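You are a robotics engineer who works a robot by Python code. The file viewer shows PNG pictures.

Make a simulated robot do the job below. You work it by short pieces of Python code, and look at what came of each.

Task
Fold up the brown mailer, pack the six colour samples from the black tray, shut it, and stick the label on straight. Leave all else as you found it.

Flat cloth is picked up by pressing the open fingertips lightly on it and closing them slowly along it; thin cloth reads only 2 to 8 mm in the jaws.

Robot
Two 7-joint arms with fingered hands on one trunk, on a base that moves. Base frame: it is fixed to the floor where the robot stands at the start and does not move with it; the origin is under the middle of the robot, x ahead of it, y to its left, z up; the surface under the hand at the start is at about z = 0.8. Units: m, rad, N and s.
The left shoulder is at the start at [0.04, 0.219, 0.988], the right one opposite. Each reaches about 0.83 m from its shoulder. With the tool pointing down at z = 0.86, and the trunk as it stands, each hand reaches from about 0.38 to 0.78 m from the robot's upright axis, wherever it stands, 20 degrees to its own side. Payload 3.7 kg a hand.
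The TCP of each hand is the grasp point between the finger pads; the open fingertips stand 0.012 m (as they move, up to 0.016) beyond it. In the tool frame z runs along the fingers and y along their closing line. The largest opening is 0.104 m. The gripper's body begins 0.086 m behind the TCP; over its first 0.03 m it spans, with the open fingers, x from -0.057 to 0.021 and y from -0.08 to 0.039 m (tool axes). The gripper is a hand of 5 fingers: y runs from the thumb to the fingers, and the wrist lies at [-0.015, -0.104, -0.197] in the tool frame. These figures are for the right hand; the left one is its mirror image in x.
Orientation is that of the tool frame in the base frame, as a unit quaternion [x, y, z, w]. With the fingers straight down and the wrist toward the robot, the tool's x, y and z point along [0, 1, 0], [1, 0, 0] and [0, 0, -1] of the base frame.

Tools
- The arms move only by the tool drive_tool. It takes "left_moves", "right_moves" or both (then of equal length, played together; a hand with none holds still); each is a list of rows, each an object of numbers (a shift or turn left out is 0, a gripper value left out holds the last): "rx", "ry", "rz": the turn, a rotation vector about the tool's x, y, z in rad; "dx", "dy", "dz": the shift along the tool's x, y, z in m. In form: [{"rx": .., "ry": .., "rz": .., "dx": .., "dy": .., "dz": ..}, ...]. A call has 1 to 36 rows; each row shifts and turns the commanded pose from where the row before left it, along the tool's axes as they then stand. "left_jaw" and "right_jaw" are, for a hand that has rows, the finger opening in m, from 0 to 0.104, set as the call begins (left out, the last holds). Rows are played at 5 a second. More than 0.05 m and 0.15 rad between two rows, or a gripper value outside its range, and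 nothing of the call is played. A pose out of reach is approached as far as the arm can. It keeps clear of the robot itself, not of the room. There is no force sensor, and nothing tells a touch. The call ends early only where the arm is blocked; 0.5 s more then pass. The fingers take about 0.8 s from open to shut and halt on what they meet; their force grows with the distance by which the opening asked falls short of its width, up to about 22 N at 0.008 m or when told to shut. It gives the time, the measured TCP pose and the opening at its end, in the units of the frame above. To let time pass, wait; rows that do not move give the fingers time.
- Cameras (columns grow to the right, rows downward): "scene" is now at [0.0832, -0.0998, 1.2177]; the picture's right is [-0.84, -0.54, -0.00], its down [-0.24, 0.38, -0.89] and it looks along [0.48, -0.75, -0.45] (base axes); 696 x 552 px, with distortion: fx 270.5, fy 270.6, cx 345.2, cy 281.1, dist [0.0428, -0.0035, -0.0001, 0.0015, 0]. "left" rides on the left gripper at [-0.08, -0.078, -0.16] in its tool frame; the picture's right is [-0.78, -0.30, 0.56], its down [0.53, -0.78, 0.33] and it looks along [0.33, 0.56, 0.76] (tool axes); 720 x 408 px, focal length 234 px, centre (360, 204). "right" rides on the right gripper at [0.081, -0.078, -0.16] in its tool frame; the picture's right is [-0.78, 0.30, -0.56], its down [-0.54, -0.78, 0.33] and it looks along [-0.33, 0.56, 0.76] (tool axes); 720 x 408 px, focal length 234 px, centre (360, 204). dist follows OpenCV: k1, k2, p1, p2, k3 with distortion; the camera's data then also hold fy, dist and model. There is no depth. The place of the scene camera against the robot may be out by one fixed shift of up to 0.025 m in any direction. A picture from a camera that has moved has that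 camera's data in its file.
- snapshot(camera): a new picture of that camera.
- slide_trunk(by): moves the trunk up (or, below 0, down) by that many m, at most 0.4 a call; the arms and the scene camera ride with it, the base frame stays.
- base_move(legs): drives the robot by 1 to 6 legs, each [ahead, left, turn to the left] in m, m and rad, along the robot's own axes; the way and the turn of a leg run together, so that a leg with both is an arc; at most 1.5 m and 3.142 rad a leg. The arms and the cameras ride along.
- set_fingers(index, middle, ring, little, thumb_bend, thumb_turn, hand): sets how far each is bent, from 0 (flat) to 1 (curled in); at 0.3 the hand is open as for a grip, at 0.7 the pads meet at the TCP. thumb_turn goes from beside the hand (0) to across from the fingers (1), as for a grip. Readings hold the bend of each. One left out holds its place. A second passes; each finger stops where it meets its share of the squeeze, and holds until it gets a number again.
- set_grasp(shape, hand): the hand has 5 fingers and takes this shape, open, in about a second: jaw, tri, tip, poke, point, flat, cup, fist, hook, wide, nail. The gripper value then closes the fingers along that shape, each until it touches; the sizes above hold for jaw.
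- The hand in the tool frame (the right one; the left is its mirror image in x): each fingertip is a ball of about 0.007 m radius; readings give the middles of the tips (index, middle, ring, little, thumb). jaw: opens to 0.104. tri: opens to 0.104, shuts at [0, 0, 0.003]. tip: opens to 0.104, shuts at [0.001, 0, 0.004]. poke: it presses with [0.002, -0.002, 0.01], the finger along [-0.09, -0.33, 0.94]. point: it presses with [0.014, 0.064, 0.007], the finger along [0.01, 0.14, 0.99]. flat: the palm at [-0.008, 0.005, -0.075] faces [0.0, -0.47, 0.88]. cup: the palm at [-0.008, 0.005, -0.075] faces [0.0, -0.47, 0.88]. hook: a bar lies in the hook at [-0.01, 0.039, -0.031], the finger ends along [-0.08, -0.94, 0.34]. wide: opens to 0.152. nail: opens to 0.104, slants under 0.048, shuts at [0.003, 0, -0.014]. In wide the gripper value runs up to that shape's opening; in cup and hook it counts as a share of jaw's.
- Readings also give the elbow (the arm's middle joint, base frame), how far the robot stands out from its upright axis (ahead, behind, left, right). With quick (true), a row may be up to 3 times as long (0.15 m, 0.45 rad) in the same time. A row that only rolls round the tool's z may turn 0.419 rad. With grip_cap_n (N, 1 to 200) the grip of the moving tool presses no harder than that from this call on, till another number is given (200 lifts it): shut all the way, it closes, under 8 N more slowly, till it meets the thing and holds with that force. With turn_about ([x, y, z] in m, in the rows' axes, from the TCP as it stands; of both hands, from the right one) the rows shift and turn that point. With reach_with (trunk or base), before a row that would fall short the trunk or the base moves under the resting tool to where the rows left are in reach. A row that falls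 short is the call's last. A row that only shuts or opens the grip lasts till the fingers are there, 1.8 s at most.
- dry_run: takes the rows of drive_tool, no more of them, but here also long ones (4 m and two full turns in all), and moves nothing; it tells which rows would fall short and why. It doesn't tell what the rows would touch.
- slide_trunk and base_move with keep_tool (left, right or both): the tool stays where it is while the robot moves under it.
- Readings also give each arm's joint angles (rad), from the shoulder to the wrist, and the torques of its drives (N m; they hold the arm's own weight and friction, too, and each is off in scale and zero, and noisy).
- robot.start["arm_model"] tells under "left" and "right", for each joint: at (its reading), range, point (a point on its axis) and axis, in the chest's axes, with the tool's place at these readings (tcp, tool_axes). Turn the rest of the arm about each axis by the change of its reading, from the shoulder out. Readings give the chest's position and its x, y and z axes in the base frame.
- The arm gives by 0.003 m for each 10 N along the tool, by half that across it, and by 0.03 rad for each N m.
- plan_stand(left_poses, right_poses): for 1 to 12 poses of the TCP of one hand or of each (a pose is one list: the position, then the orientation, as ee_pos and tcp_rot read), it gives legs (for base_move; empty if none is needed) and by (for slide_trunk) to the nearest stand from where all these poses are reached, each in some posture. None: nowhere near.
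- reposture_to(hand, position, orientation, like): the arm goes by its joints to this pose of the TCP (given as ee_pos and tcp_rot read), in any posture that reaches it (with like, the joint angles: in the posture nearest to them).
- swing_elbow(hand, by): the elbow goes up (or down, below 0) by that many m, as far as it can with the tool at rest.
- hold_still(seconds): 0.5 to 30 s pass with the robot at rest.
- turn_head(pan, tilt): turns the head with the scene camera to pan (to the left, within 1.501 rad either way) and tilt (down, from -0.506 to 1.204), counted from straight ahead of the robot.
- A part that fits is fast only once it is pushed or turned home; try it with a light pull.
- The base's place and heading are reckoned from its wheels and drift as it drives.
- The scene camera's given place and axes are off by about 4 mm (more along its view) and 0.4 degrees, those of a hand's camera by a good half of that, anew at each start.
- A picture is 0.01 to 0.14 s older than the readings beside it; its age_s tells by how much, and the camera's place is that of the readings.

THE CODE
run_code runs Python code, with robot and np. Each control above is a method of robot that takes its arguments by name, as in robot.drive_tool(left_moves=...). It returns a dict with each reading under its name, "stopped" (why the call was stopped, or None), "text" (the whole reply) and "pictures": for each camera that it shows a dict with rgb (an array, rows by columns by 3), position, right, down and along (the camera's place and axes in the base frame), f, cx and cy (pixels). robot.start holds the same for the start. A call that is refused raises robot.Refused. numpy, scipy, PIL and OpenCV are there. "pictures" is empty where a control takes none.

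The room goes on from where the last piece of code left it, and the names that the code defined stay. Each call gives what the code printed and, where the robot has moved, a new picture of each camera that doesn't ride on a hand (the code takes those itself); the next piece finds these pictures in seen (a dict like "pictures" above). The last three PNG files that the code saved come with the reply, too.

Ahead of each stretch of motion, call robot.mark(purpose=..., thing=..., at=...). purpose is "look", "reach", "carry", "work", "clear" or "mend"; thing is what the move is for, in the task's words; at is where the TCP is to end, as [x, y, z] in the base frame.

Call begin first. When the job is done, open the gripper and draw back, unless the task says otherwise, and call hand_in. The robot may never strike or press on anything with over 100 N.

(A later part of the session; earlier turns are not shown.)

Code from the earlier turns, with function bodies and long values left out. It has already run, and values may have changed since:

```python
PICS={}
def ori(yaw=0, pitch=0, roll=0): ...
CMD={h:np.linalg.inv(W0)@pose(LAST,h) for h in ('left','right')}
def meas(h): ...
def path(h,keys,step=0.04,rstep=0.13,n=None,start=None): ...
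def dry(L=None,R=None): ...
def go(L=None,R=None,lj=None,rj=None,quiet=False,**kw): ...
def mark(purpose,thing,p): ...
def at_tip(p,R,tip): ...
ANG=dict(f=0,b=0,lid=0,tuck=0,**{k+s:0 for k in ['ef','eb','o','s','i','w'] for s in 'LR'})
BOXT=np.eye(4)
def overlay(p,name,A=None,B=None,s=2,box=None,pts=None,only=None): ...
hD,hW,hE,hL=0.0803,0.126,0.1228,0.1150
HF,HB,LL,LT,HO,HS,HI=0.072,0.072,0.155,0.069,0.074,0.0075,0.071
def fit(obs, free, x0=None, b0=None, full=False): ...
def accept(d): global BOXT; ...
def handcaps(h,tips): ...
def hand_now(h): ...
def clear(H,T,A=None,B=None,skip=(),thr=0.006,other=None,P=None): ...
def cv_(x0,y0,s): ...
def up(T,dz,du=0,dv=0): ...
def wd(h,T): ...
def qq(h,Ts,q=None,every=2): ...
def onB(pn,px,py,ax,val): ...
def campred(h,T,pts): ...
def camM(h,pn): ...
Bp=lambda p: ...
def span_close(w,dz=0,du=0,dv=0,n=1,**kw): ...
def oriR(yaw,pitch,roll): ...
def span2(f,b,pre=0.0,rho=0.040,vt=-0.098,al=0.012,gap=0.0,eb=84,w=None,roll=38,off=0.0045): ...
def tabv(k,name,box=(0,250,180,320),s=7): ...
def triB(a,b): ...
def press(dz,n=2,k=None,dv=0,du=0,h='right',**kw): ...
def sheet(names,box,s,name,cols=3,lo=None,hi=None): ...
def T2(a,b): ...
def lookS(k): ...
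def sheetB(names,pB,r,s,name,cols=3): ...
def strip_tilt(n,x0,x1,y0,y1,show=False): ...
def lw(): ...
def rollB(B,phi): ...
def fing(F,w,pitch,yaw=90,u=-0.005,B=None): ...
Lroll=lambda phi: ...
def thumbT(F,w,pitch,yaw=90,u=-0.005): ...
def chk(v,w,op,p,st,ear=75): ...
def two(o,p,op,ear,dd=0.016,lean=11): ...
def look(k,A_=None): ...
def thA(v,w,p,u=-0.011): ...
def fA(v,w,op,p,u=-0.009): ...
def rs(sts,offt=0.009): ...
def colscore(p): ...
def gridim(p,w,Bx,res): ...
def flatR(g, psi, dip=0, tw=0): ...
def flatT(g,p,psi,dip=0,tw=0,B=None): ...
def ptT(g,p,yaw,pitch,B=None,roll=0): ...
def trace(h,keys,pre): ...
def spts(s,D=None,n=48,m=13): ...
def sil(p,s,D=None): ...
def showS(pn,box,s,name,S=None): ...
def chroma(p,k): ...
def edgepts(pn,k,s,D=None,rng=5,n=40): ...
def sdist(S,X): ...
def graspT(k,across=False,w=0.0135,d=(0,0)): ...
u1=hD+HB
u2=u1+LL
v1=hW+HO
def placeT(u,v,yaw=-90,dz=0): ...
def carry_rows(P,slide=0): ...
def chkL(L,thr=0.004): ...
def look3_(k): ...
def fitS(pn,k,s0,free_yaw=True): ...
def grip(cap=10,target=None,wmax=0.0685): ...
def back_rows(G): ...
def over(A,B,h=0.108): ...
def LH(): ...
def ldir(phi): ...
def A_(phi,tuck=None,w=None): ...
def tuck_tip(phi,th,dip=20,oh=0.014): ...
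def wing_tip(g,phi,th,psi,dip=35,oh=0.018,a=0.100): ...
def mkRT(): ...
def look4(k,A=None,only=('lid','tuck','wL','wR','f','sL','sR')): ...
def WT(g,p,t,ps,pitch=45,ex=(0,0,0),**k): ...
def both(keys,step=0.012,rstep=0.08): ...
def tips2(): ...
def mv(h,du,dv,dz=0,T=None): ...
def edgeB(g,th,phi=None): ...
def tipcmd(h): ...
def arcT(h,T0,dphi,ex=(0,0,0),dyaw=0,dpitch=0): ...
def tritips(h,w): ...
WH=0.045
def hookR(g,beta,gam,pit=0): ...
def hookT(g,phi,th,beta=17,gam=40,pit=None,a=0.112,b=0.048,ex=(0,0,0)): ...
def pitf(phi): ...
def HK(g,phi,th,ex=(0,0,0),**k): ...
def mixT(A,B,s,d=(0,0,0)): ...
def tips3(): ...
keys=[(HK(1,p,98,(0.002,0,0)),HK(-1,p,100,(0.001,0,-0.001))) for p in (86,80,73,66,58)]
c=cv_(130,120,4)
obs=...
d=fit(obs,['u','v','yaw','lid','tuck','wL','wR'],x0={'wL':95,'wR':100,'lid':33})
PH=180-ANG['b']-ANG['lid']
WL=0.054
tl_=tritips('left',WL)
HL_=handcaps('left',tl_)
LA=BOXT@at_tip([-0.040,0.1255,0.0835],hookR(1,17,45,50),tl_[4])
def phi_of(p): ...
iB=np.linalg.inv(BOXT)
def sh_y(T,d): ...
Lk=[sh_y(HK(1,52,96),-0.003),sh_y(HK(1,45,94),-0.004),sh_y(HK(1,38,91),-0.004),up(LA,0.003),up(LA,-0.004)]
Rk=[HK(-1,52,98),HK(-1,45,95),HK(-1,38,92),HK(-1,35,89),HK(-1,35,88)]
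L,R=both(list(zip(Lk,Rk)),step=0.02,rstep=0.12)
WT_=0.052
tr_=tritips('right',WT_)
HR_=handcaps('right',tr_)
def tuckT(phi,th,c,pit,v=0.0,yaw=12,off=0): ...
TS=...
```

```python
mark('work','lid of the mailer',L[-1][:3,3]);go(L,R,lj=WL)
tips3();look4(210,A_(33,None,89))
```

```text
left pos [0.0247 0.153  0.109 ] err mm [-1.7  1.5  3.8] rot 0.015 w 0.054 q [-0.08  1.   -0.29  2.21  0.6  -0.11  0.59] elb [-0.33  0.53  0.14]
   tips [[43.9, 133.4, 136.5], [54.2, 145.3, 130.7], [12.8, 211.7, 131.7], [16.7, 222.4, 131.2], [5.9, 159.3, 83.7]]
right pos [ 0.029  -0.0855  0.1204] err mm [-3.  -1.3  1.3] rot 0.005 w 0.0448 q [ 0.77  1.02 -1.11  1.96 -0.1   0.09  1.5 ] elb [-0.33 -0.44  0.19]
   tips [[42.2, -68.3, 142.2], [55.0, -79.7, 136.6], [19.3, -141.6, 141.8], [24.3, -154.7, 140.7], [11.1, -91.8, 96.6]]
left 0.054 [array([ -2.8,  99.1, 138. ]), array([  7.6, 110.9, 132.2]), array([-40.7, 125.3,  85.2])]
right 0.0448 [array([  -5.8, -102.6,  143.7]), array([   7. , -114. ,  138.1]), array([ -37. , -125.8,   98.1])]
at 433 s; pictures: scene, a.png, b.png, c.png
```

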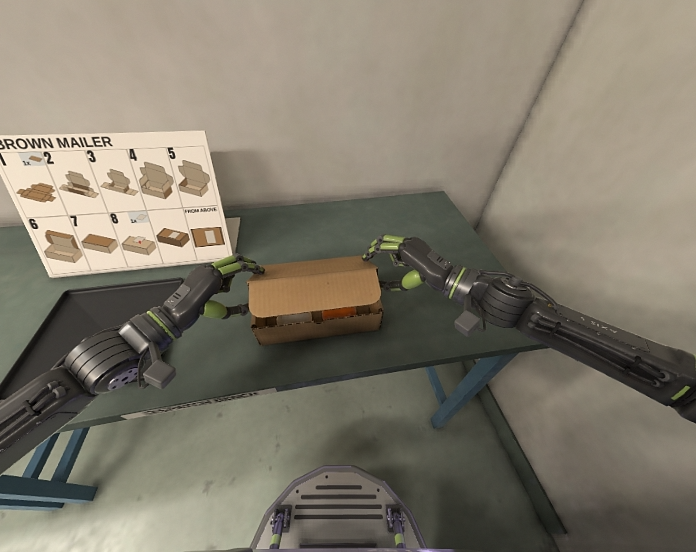

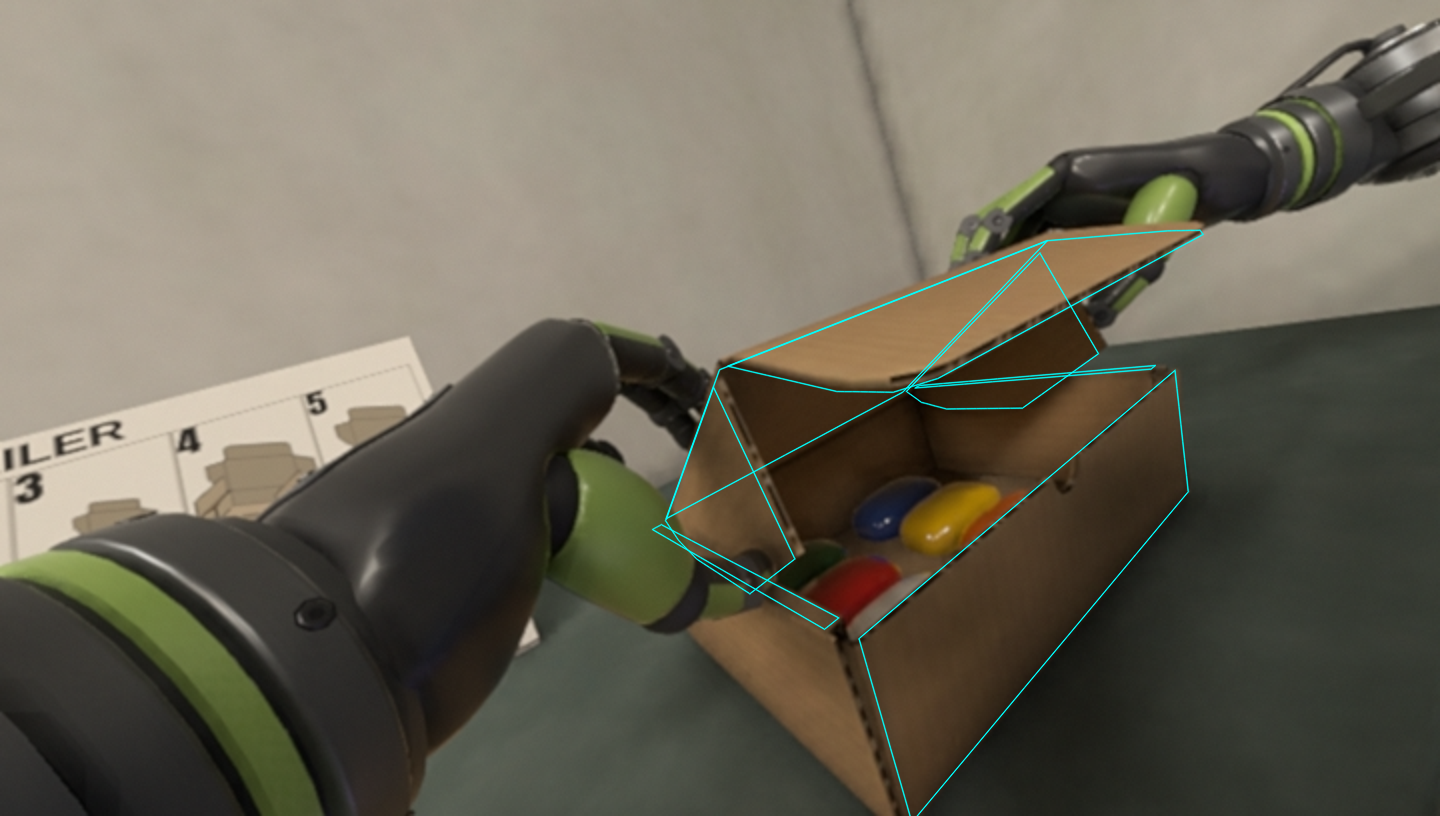

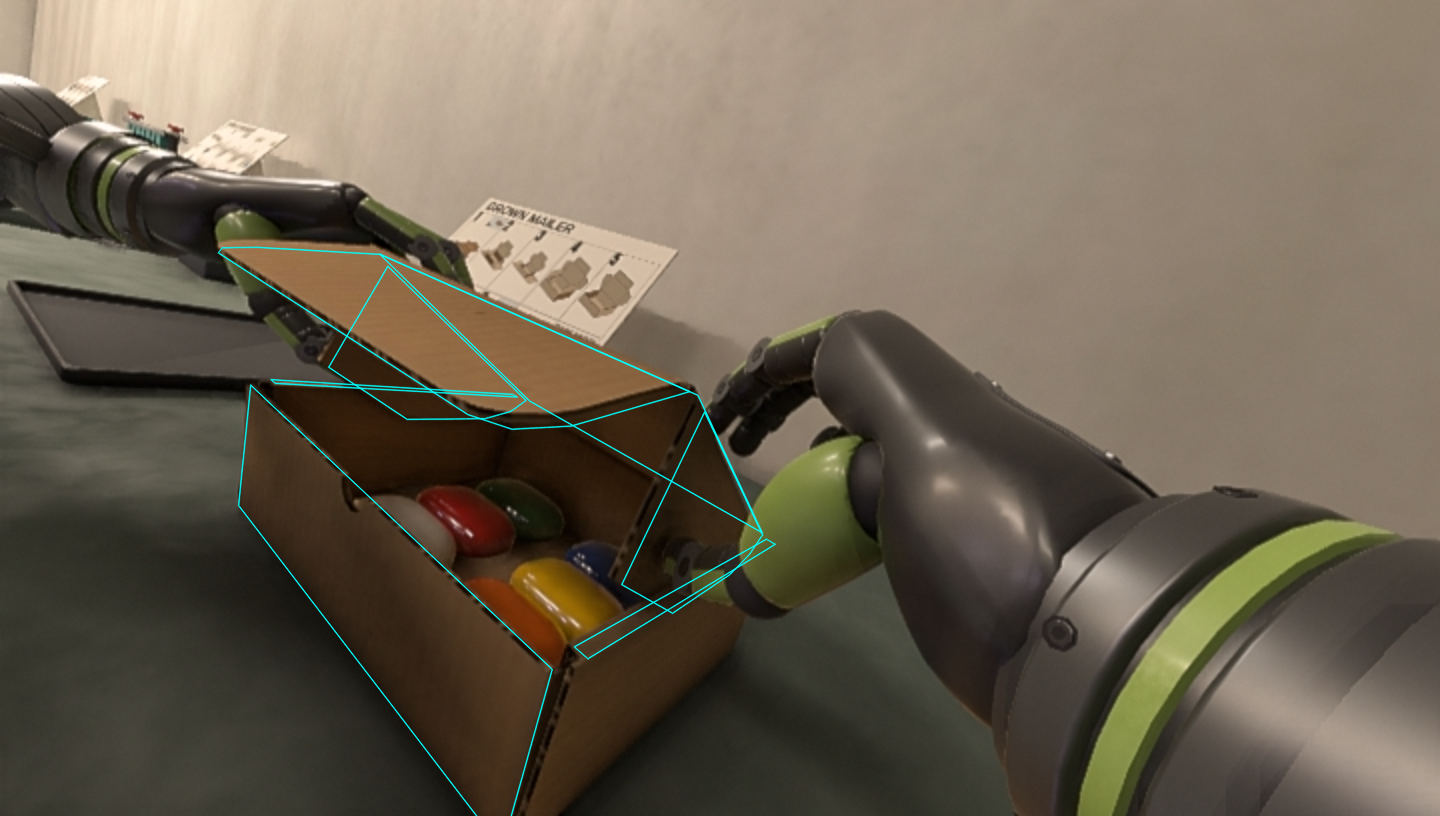

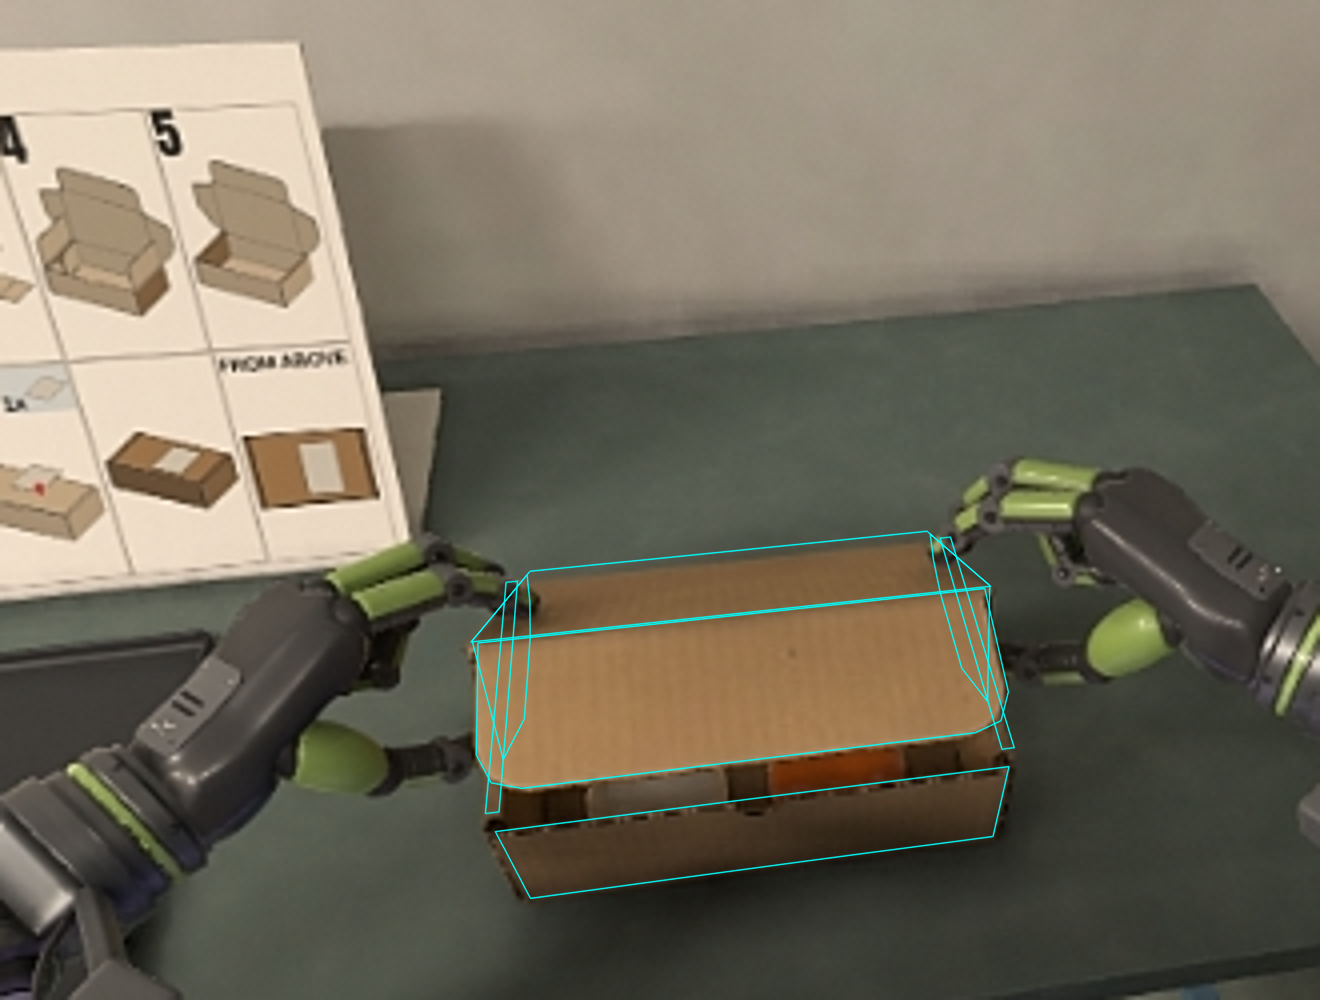

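```python
tips3()
print(np.round(np.linalg.inv(BOXT)@CMD['left'],3));print(np.round(np.linalg.inv(BOXT)@CMD['right'],3))
look4(211,A_(33,None,89))
```

```text
left 0.054 [array([ -2.8,  99.1, 138. ]), array([  7.6, 110.9, 132.2]), array([-40.7, 125.3,  85.2])]
right 0.0448 [array([  -5.8, -102.6,  143.7]), array([   7. , -114. ,  138.1]), array([ -37. , -125.8,   98.1])]
[[ 0.675  0.615  0.409 -0.02 ]
 [ 0.676 -0.292 -0.676  0.117]
 [-0.296  0.733 -0.613  0.107]
 [ 0.     0.     0.     1.   ]]
[[-0.675  0.613  0.41  -0.016]
 [ 0.676  0.292  0.676 -0.118]
 [ 0.295  0.734 -0.612  0.121]
 [ 0.     0.     0.     1.   ]]
at 433 s; pictures: a.png, b.png, c.png
```

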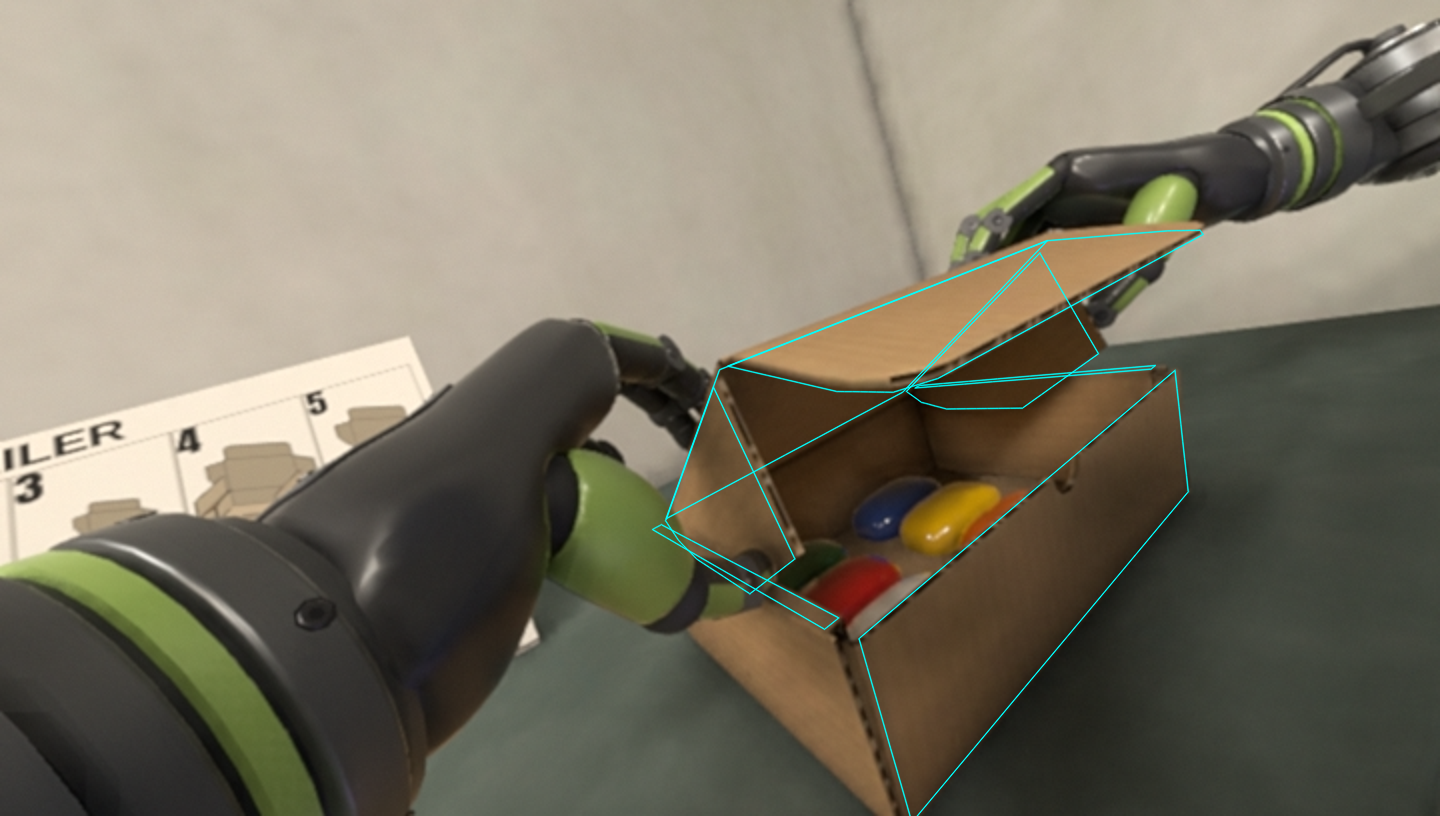

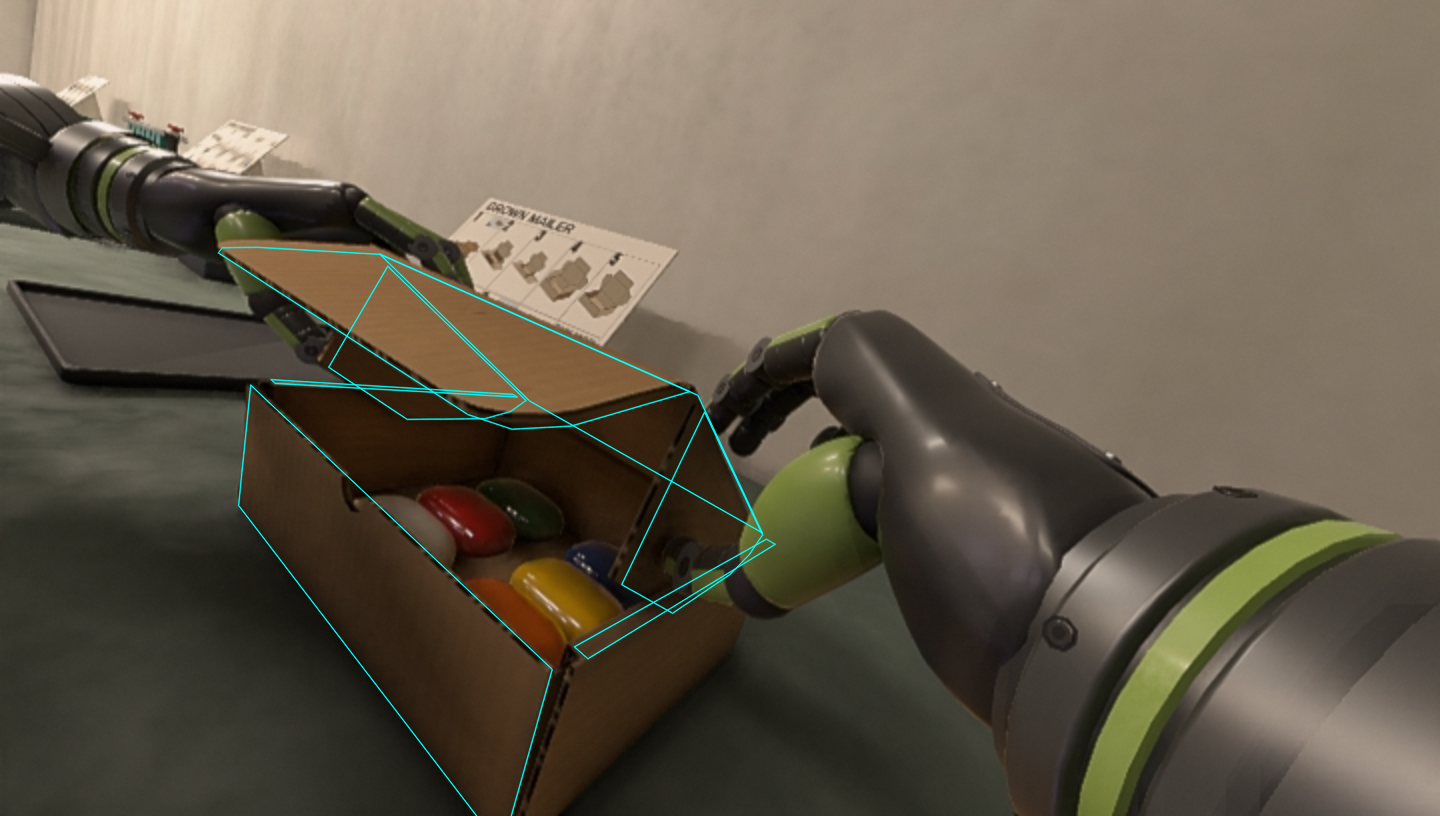

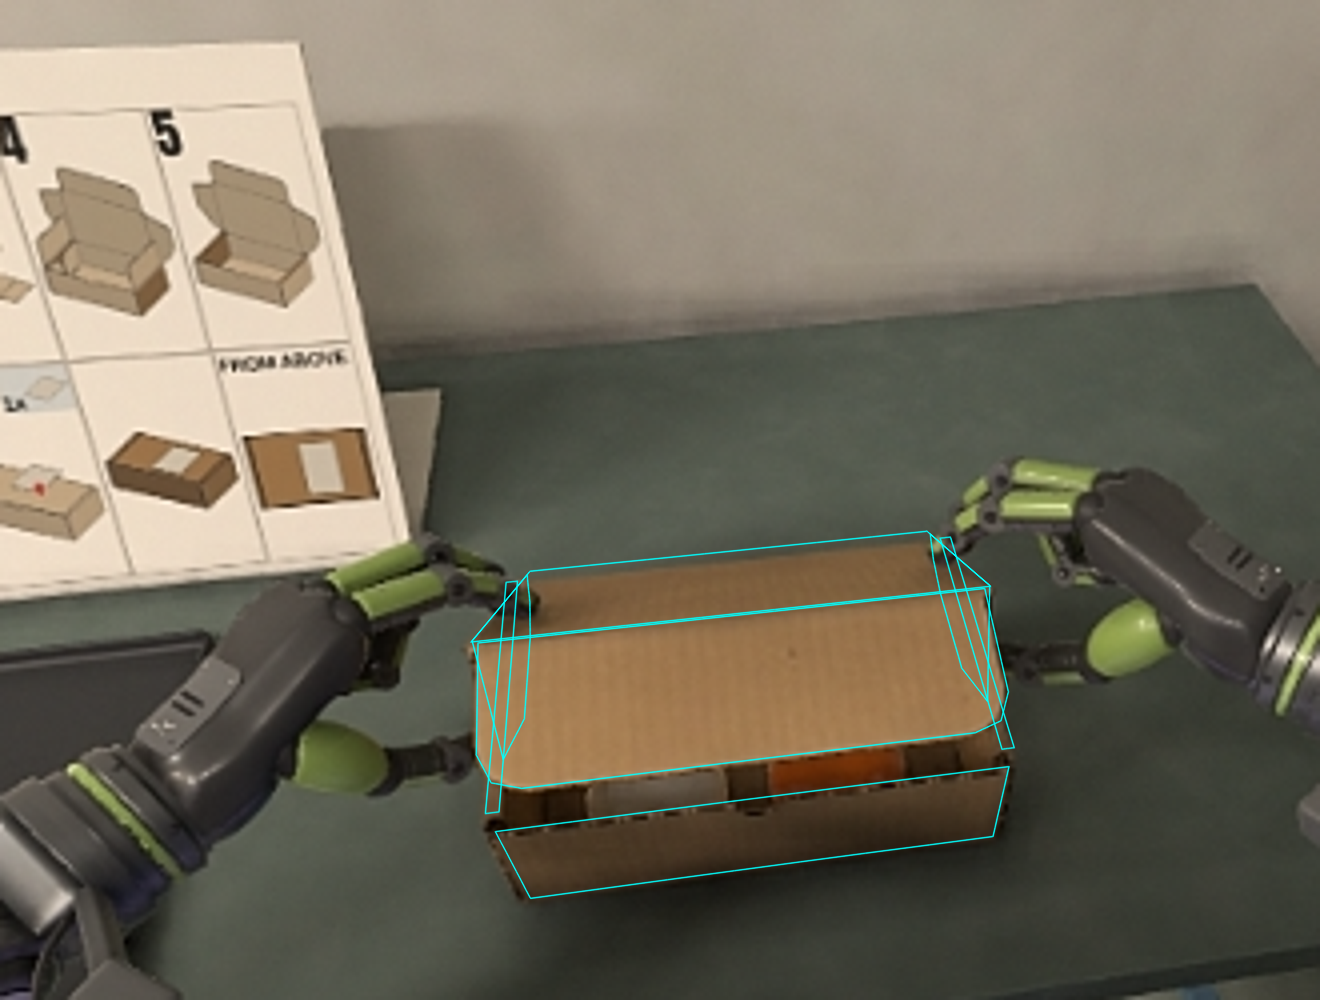

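```python
ANG['lid']=60;ANG['wL']=ANG['wR']=89
print(WT_,tr_)
ST=[(32,47,.046,10,.012),(32,47,.046,10,0),(32,62,.045,17,0),(32,77,.043,25,0),(32,92,.041,28,0),(31,105,.040,33,0),(25,105,.040,39,0),(19,104,.039,44,0)]
KT=[tuckT(p,t,c,pi,off=o) for p,t,c,pi,o in ST]
HLn=hand_now('left')
for (p,t,c,pi,o),T in zip(ST,KT):
    Tb=np.linalg.inv(BOXT)@T
    tp=(Tb[:3,:3]@tr_.T).T+Tb[:3,3]
    H=LH()+LL*ldir(p);tipt=H+LT*ldir(p-t)
    print((p,t),'thumb',tp[4].round(3),'idx',tp[0].round(3),'tuck tip',tipt.round(3),'wd',round(wd('right',T),3),clear(HR_,T,A_(p,t,89),thr=0.012,other=(HLn,CMD['left'])))
R0=CMD['right']
Ra=mv('right',-0.004,-0.012,0.014)
Rb=mixT(R0,KT[0],0.35,(-0.01,-0.02,0.055))
Rc=mixT(R0,KT[0],0.8,(0,0,0.03))
P=path('right',[Ra,Rb,Rc,KT[0]],step=0.03,rstep=0.13)
for T in P: print(np.round((np.linalg.inv(BOXT)@T)[:3,3],3),round(wd('right',T),3),clear(HR_,T,A_(33,47,89),thr=0.01,other=(HLn,CMD['left'])))
dry(R=P+KT[1:2]+path('right',KT[2:],start=KT[1],step=0.012))
qq('right',P+KT[1:])
```

```text
0.052 [[ 0.0093  0.0335  0.004 ]
 [-0.0088  0.0335  0.004 ]
 [-0.0255 -0.0075 -0.0542]
 [-0.0359 -0.0085 -0.0607]
 [-0.0002 -0.0335  0.0031]]
(32, 47) thumb [-0.097  0.     0.163] idx [-0.034  0.023  0.174] tuck tip [-0.114  0.     0.138] wd 0.323 {'i2-lid': 11, 't2-tuck': 9}
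(32, 47) thumb [-0.094 -0.     0.152] idx [-0.031  0.023  0.163] tuck tip [-0.114  0.     0.138] wd 0.325 {'i2-lid': 3, 'm2-lid': 5, 'i2-tuck': 8, 't2-tuck': -3}
(32, 62) thumb [-0.091 -0.     0.14 ] idx [-0.03   0.023  0.159] tuck tip [-0.107  0.     0.121] wd 0.307 {'i2-lid': 1, 'm2-lid': 3, 'i2-tuck': 10, 't2-tuck': -3}
(32, 77) thumb [-0.084 -0.     0.131] idx [-0.026  0.022  0.159] tuck tip [-0.096  0.     0.107] wd 0.293 {'i2-lid': 3, 'm2-lid': 5, 't2-tuck': -3}
(32, 92) thumb [-0.075  0.     0.124] idx [-0.019  0.022  0.155] tuck tip [-0.082  0.     0.096] wd 0.295 {'i2-lid': 3, 'm2-lid': 5, 'r1-lid': 11, 'r1-tuck': 11, 't2-tuck': -2}
(31, 105) thumb [-0.068  0.     0.117] idx [-0.015  0.021  0.153] tuck tip [-0.068  0.     0.087] wd 0.295 {'i2-lid': 6, 'm2-lid': 8, 'r1-lid': 6, 'r2-lid': 8, 'r1-tuck': 6, 'r2-tuck': 7, 't1-tuck': 10, 't2-tuck': -2}
(25, 105) thumb [-0.072  0.     0.101] idx [-0.022  0.02   0.142] tuck tip [-0.068  0.     0.071] wd 0.29 {'i2-lid': 6, 'm2-lid': 8, 'r1-lid': 6, 'r2-lid': 7, 'r1-tuck': 5, 'r2-tuck': 7, 't1-tuck': 10, 't2-tuck': -2}
(19, 104) thumb [-0.074  0.     0.086] idx [-0.029  0.019  0.132] tuck tip [-0.069  0.     0.055] wd 0.294 {'t2-f': 8, 'i2-lid': 7, 'm2-lid': 8, 'r1-lid': 6, 'r2-lid': 7, 'r1-tuck': 6, 'r2-tuck': 7, 't1-tuck': 11, 't2-tuck': -2}
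[-0.023 -0.129  0.144] 0.361 {}
[-0.032 -0.119  0.171] 0.329 {'t2-wR': 7}
[-0.04  -0.104  0.189] 0.301 {'t2-tuck': 2}
[-0.046 -0.085  0.194] 0.285 {}
[-0.049 -0.06   0.193] 0.281 {}
[-0.053 -0.033  0.193] 0.289 {}
[-0.058 -0.011  0.19 ] 0.305 {}
[-0.065  0.007  0.172] 0.323 {'i2-lid': 9, 'i2-tuck': 9, 't2-tuck': 6}
every row is in reach
right fingertips at the last pose, as now bent (base frame): [[0.406, -0.516, 0.932], [0.405, -0.534, 0.932], [0.338, -0.548, 0.949], [0.332, -0.56, 0.952], [0.363, -0.524, 0.891]]
0 [ 0.025 -0.095  0.143] wd 0.361 [ 0.86  1.08 -1.16  2.01 -0.07  0.07  1.55]  margin 0.5
2 [ 0.008 -0.07   0.188] wd 0.301 [ 1.62  1.09 -1.8   2.25  0.18 -0.34  1.63]  margin 0.26
4 [-0.002 -0.026  0.192] wd 0.281 [ 1.89  0.81 -1.92  2.32  0.52 -0.77  1.63]  margin 0.19
6 [-0.01   0.023  0.188] wd 0.305 [ 2.01  0.46 -1.88  2.23  0.85 -1.08  1.68]  margin 0.28
8 [-0.015  0.041  0.159] wd 0.325 [ 2.    0.3  -1.9   2.16  0.93 -1.18  1.73]  margin 0.36
10 [-0.008  0.04   0.147] wd 0.293 [ 1.91  0.28 -2.    2.28  0.48 -1.34  1.98]  margin 0.23
12 [0.005 0.04  0.136] wd 0.295 [ 1.84  0.26 -2.09  2.27  0.24 -1.43  2.06]  margin 0.24
14 [-0.006  0.039  0.11 ] wd 0.294 [ 1.69  0.19 -2.24  2.28 -0.11 -1.67  2.17]  margin 0.24
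at 433 s; pictures: scene
```

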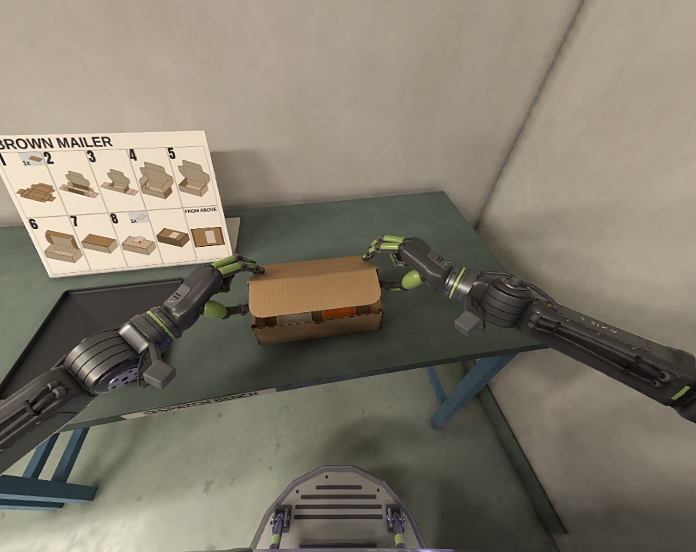

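```python
Ra=mv('right',-0.002,-0.018,0.014)
Rb=mixT(R0,KT[0],0.3,(-0.005,-0.035,0.065))
Rc=mixT(R0,KT[0],0.75,(0,0,0.04))
P=path('right',[Ra,Rb,Rc,KT[0]],step=0.028,rstep=0.13)
for T in P: print(np.round((np.linalg.inv(BOXT)@T)[:3,3],3),round(wd('right',T),3),clear(HR_,T,A_(33,47,89),thr=0.01,other=(HLn,CMD['left'])))
mark('reach','tuck flap of the mailer',KT[0][:3,3])
L1=mv('left',0,0,-0.002)
go(L=[L1],R=P,rj=WT_)
tips3()
look4(212,A_(33,47,89))
```

```text
[-0.019 -0.136  0.138] 0.371 {}
[-0.024 -0.132  0.165] 0.347 {}
[-0.031 -0.124  0.191] 0.32 {}
[-0.038 -0.111  0.201] 0.299 {}
[-0.043 -0.086  0.201] 0.286 {}
[-0.047 -0.058  0.2  ] 0.284 {}
[-0.051 -0.031  0.2  ] 0.292 {}
[-0.058 -0.009  0.192] 0.306 {}
[-0.065  0.007  0.172] 0.323 {'i2-lid': 9, 'i2-tuck': 9, 't2-tuck': 6}
left pos [0.0248 0.153  0.107 ] err mm [-1.6  1.5  3.8] rot 0.015 w 0.0549 q [-0.08  0.99 -0.3   2.21  0.6  -0.11  0.59] elb [-0.32  0.53  0.13]
   tips [[43.5, 133.1, 135.9], [54.3, 145.3, 128.7], [13.4, 211.3, 128.8], [17.7, 223.9, 127.9], [6.5, 159.2, 82.4]]
right pos [-0.0198  0.0407  0.1738] err mm [-1.7 -0.1  3. ] rot 0.013 w 0.0513 q [ 1.99  0.32 -1.84  2.17  0.97 -1.23  1.7 ] elb [-0.16 -0.29  0.44]
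   tips [[10.4, 56.6, 176.3], [14.1, 39.2, 175.2], [-30.8, 13.1, 226.8], [-30.9, 0.3, 232.7], [-51.8, 34.0, 165.0]]
left 0.0549 [array([ -3.2,  98.8, 137.4]), array([  7.7, 110.9, 130.2]), array([-40.1, 125.2,  83.9])]
right 0.0513 [array([-36.8,  22.5, 177.8]), array([-33.1,   5.1, 176.7]), array([-99.1,   0.3, 166.5])]
at 436 s; pictures: scene, a.png, b.png, c.png
```

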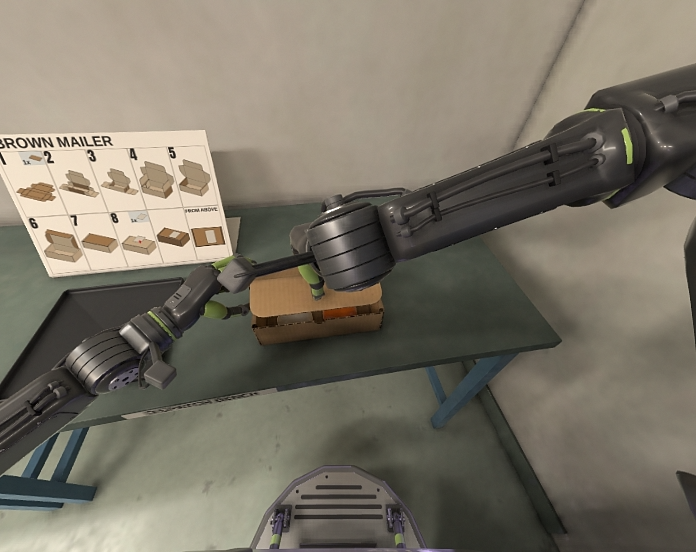

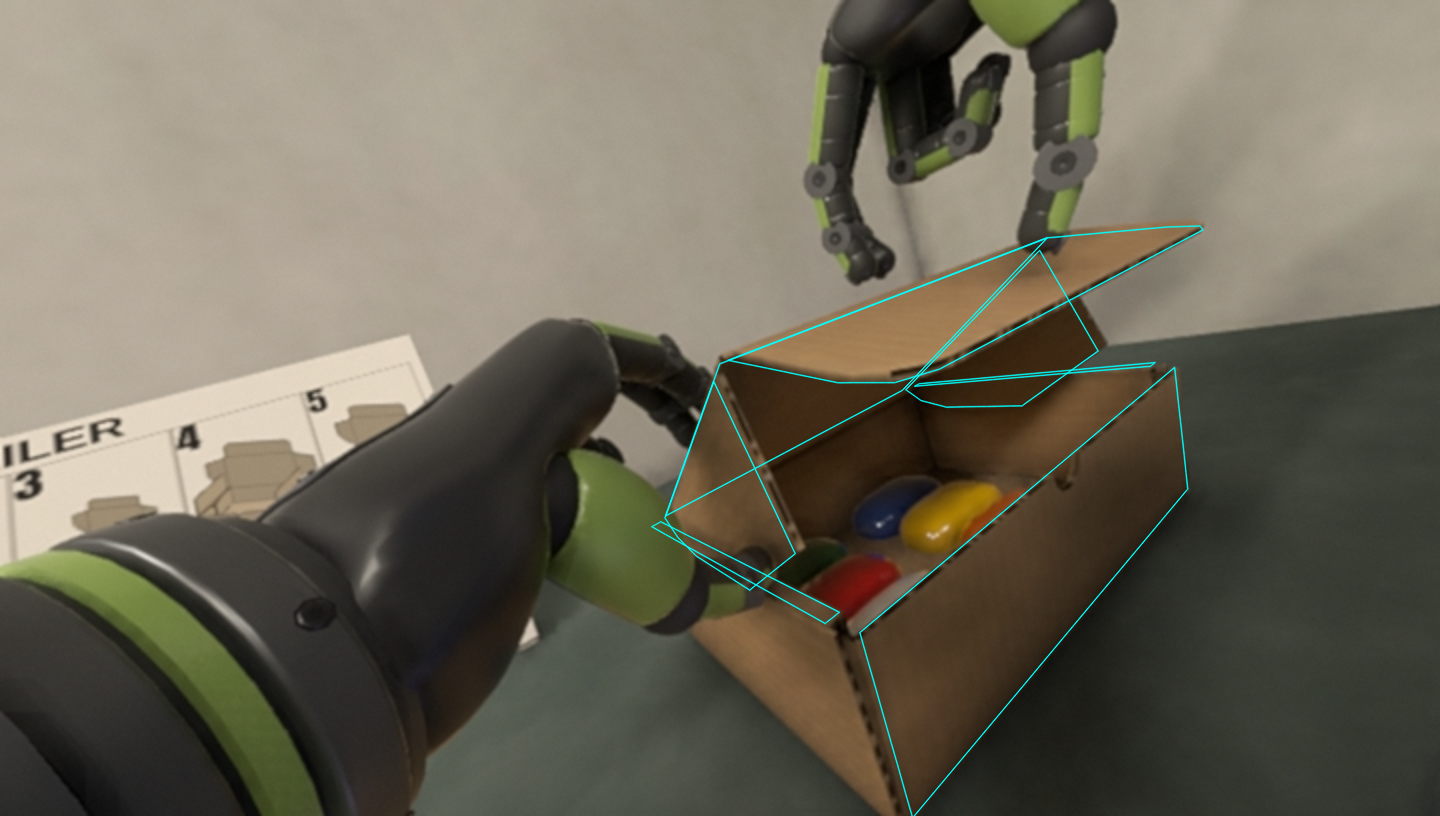

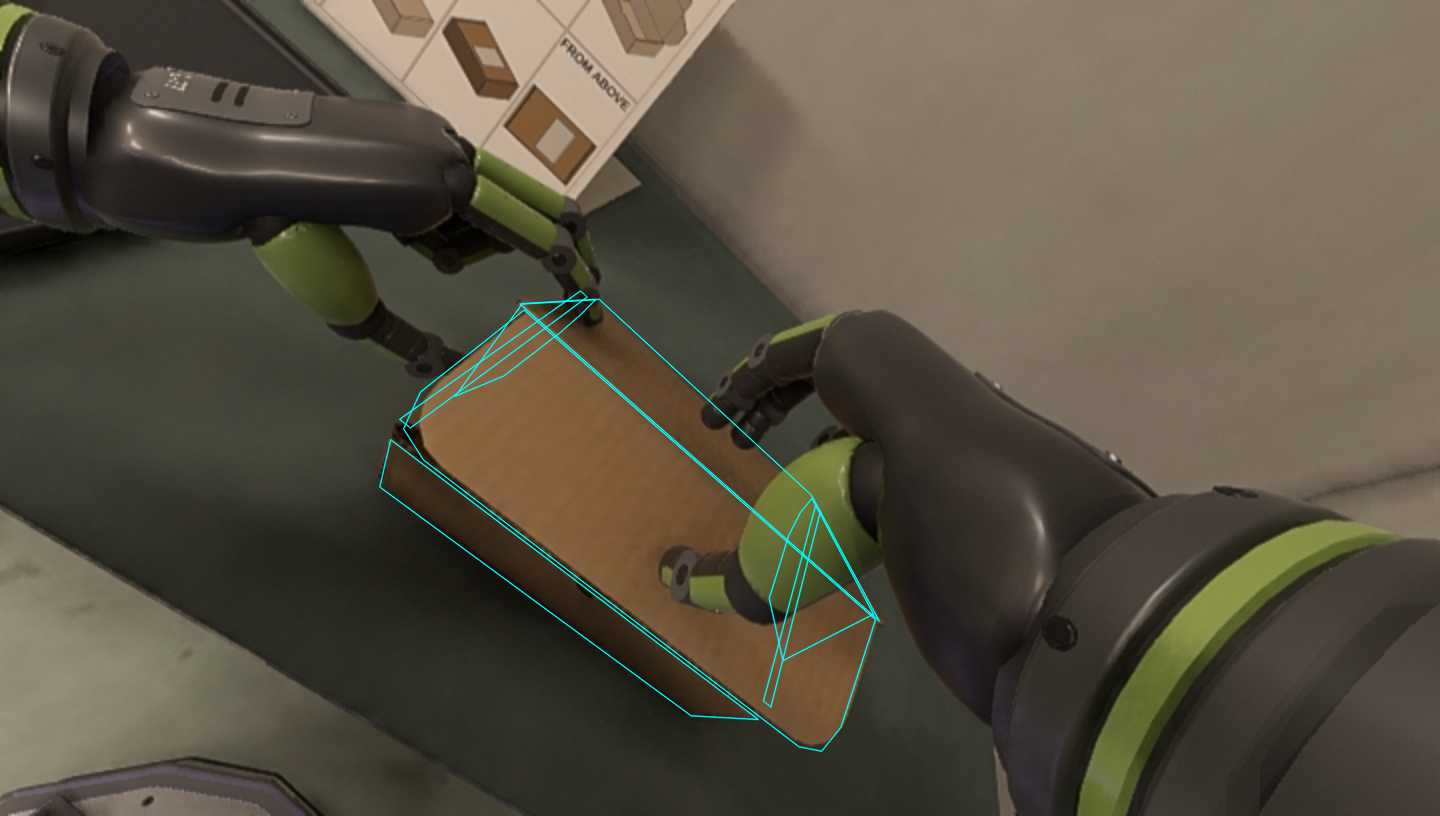

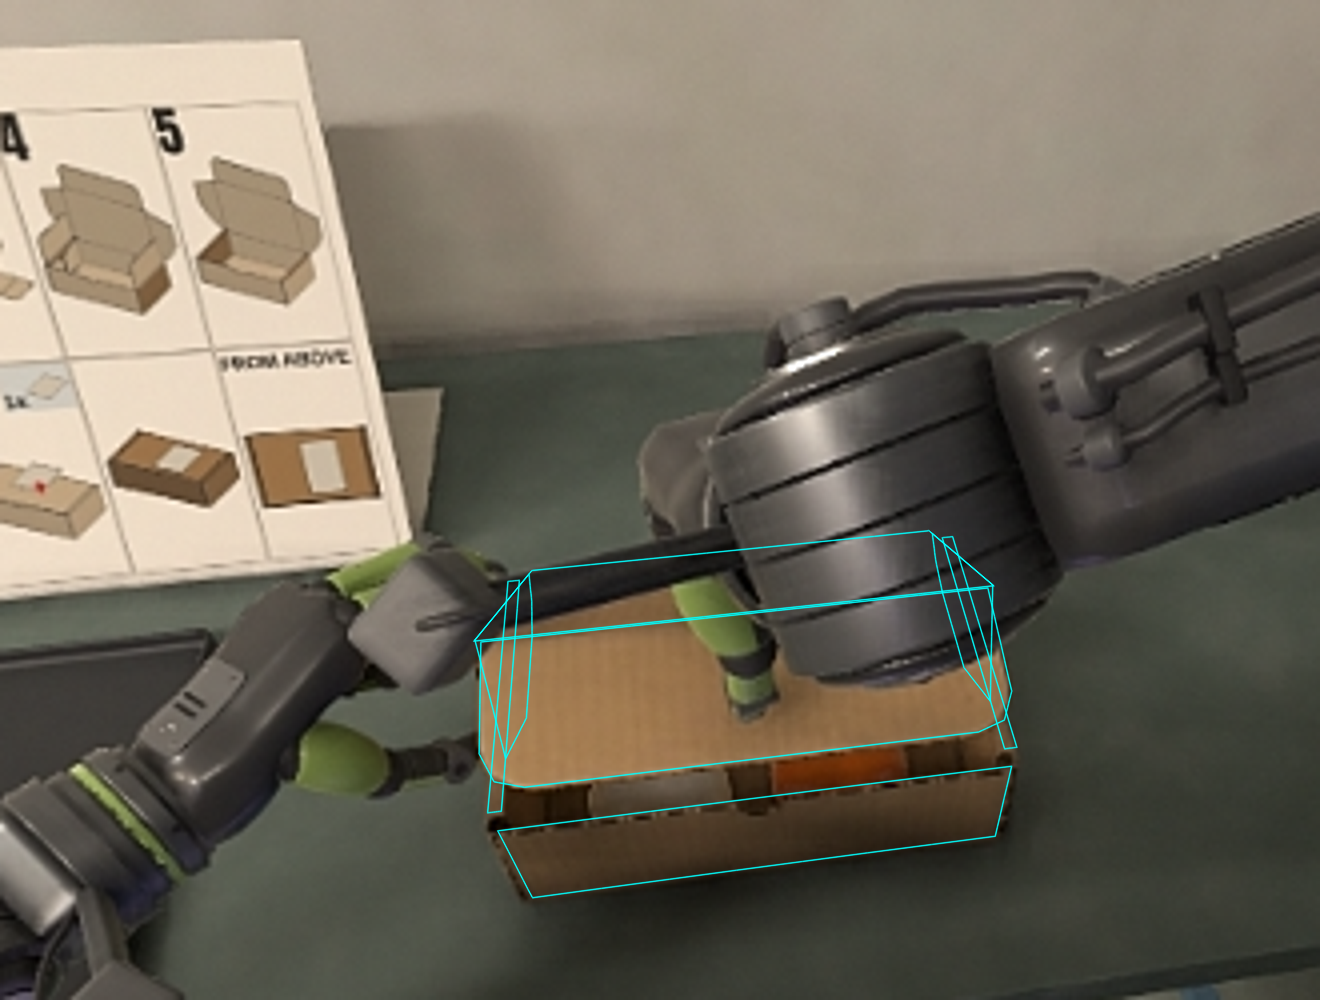

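```python
corr=lambda T:mv('right',0.002,0,-0.002,T=T)
mark('work','tuck flap of the mailer',KT[3][:3,3])
go(R=path('right',[corr(T) for T in KT[1:4]],step=0.009,rstep=0.06))
tips3()
look4(213,A_(32,77,89))
```

```text
right pos [-0.0092  0.0401  0.1487] err mm [-3.  -0.1  4.1] rot 0.01 w 0.0523 q [ 1.87  0.29 -1.96  2.28  0.48 -1.38  1.94] elb [-0.14 -0.28  0.4 ]
   tips [[19.3, 55.7, 159.4], [23.4, 38.3, 158.4], [-32.7, 9.7, 195.8], [-34.2, -3.3, 200.8], [-37.9, 34.0, 131.9]]
left 0.0544 [array([ -3.1,  98.8, 137.2]), array([  7.7, 111. , 130. ]), array([-40.1, 126.9,  83.8])]
right 0.0523 [array([-27.9,  21.5, 160.9]), array([-23.9,   4.2, 159.9]), array([-85.2,   0.3, 133.4])]
Traceback (most recent call last):
  File "code325", line 5, in <module>
    look4(213,A_(32,77,89))
    ~~~~~^^^^^^^^^^^^^^^^^^
  File "code293", line 7, in look4
    snap('left',f'l{k}',save=False);snap('right',f'r{k}',save=False);snap('scene',f's{k}',save=False)
    ~~~~^^^^^^^^^^^^^^^^^^^^^^^^^^^
  File "code13", line 5, in snap
    r=robot.snapshot(camera=c); p0=r['pictures'][c]; p=corr(p0,CAL[CAMN[c[0]]])
                                                       ~~~~^^^^^^^^^^^^^^^^^^^^
TypeError: <lambda>() takes 1 positional argument but 2 were given
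at 438 s; pictures: scene
```

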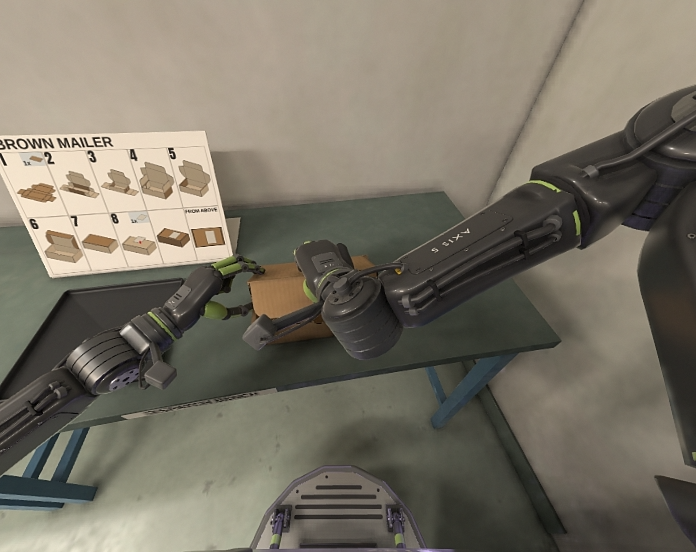

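```python
import linecache,re,ast
fix_=corr
src_=None
for k in sorted([k for k in linecache.cache if k.startswith('code')],key=lambda s:int(s[4:])):
    t=''.join(linecache.cache[k][2])
    if 'def corr(' in t and 'linecache' not in t:
        for nd in ast.parse(t).body:
            if isinstance(nd,ast.FunctionDef) and nd.name=='corr':src_=ast.get_source_segment(t,nd);print(k);print(src_)
exec(src_,globals())
look4(213,A_(32,77,89))
```

```text
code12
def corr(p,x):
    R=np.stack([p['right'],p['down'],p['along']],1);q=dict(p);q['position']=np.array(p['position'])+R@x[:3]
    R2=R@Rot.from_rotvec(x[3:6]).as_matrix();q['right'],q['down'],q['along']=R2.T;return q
at 438 s; pictures: a.png, b.png, c.png
```

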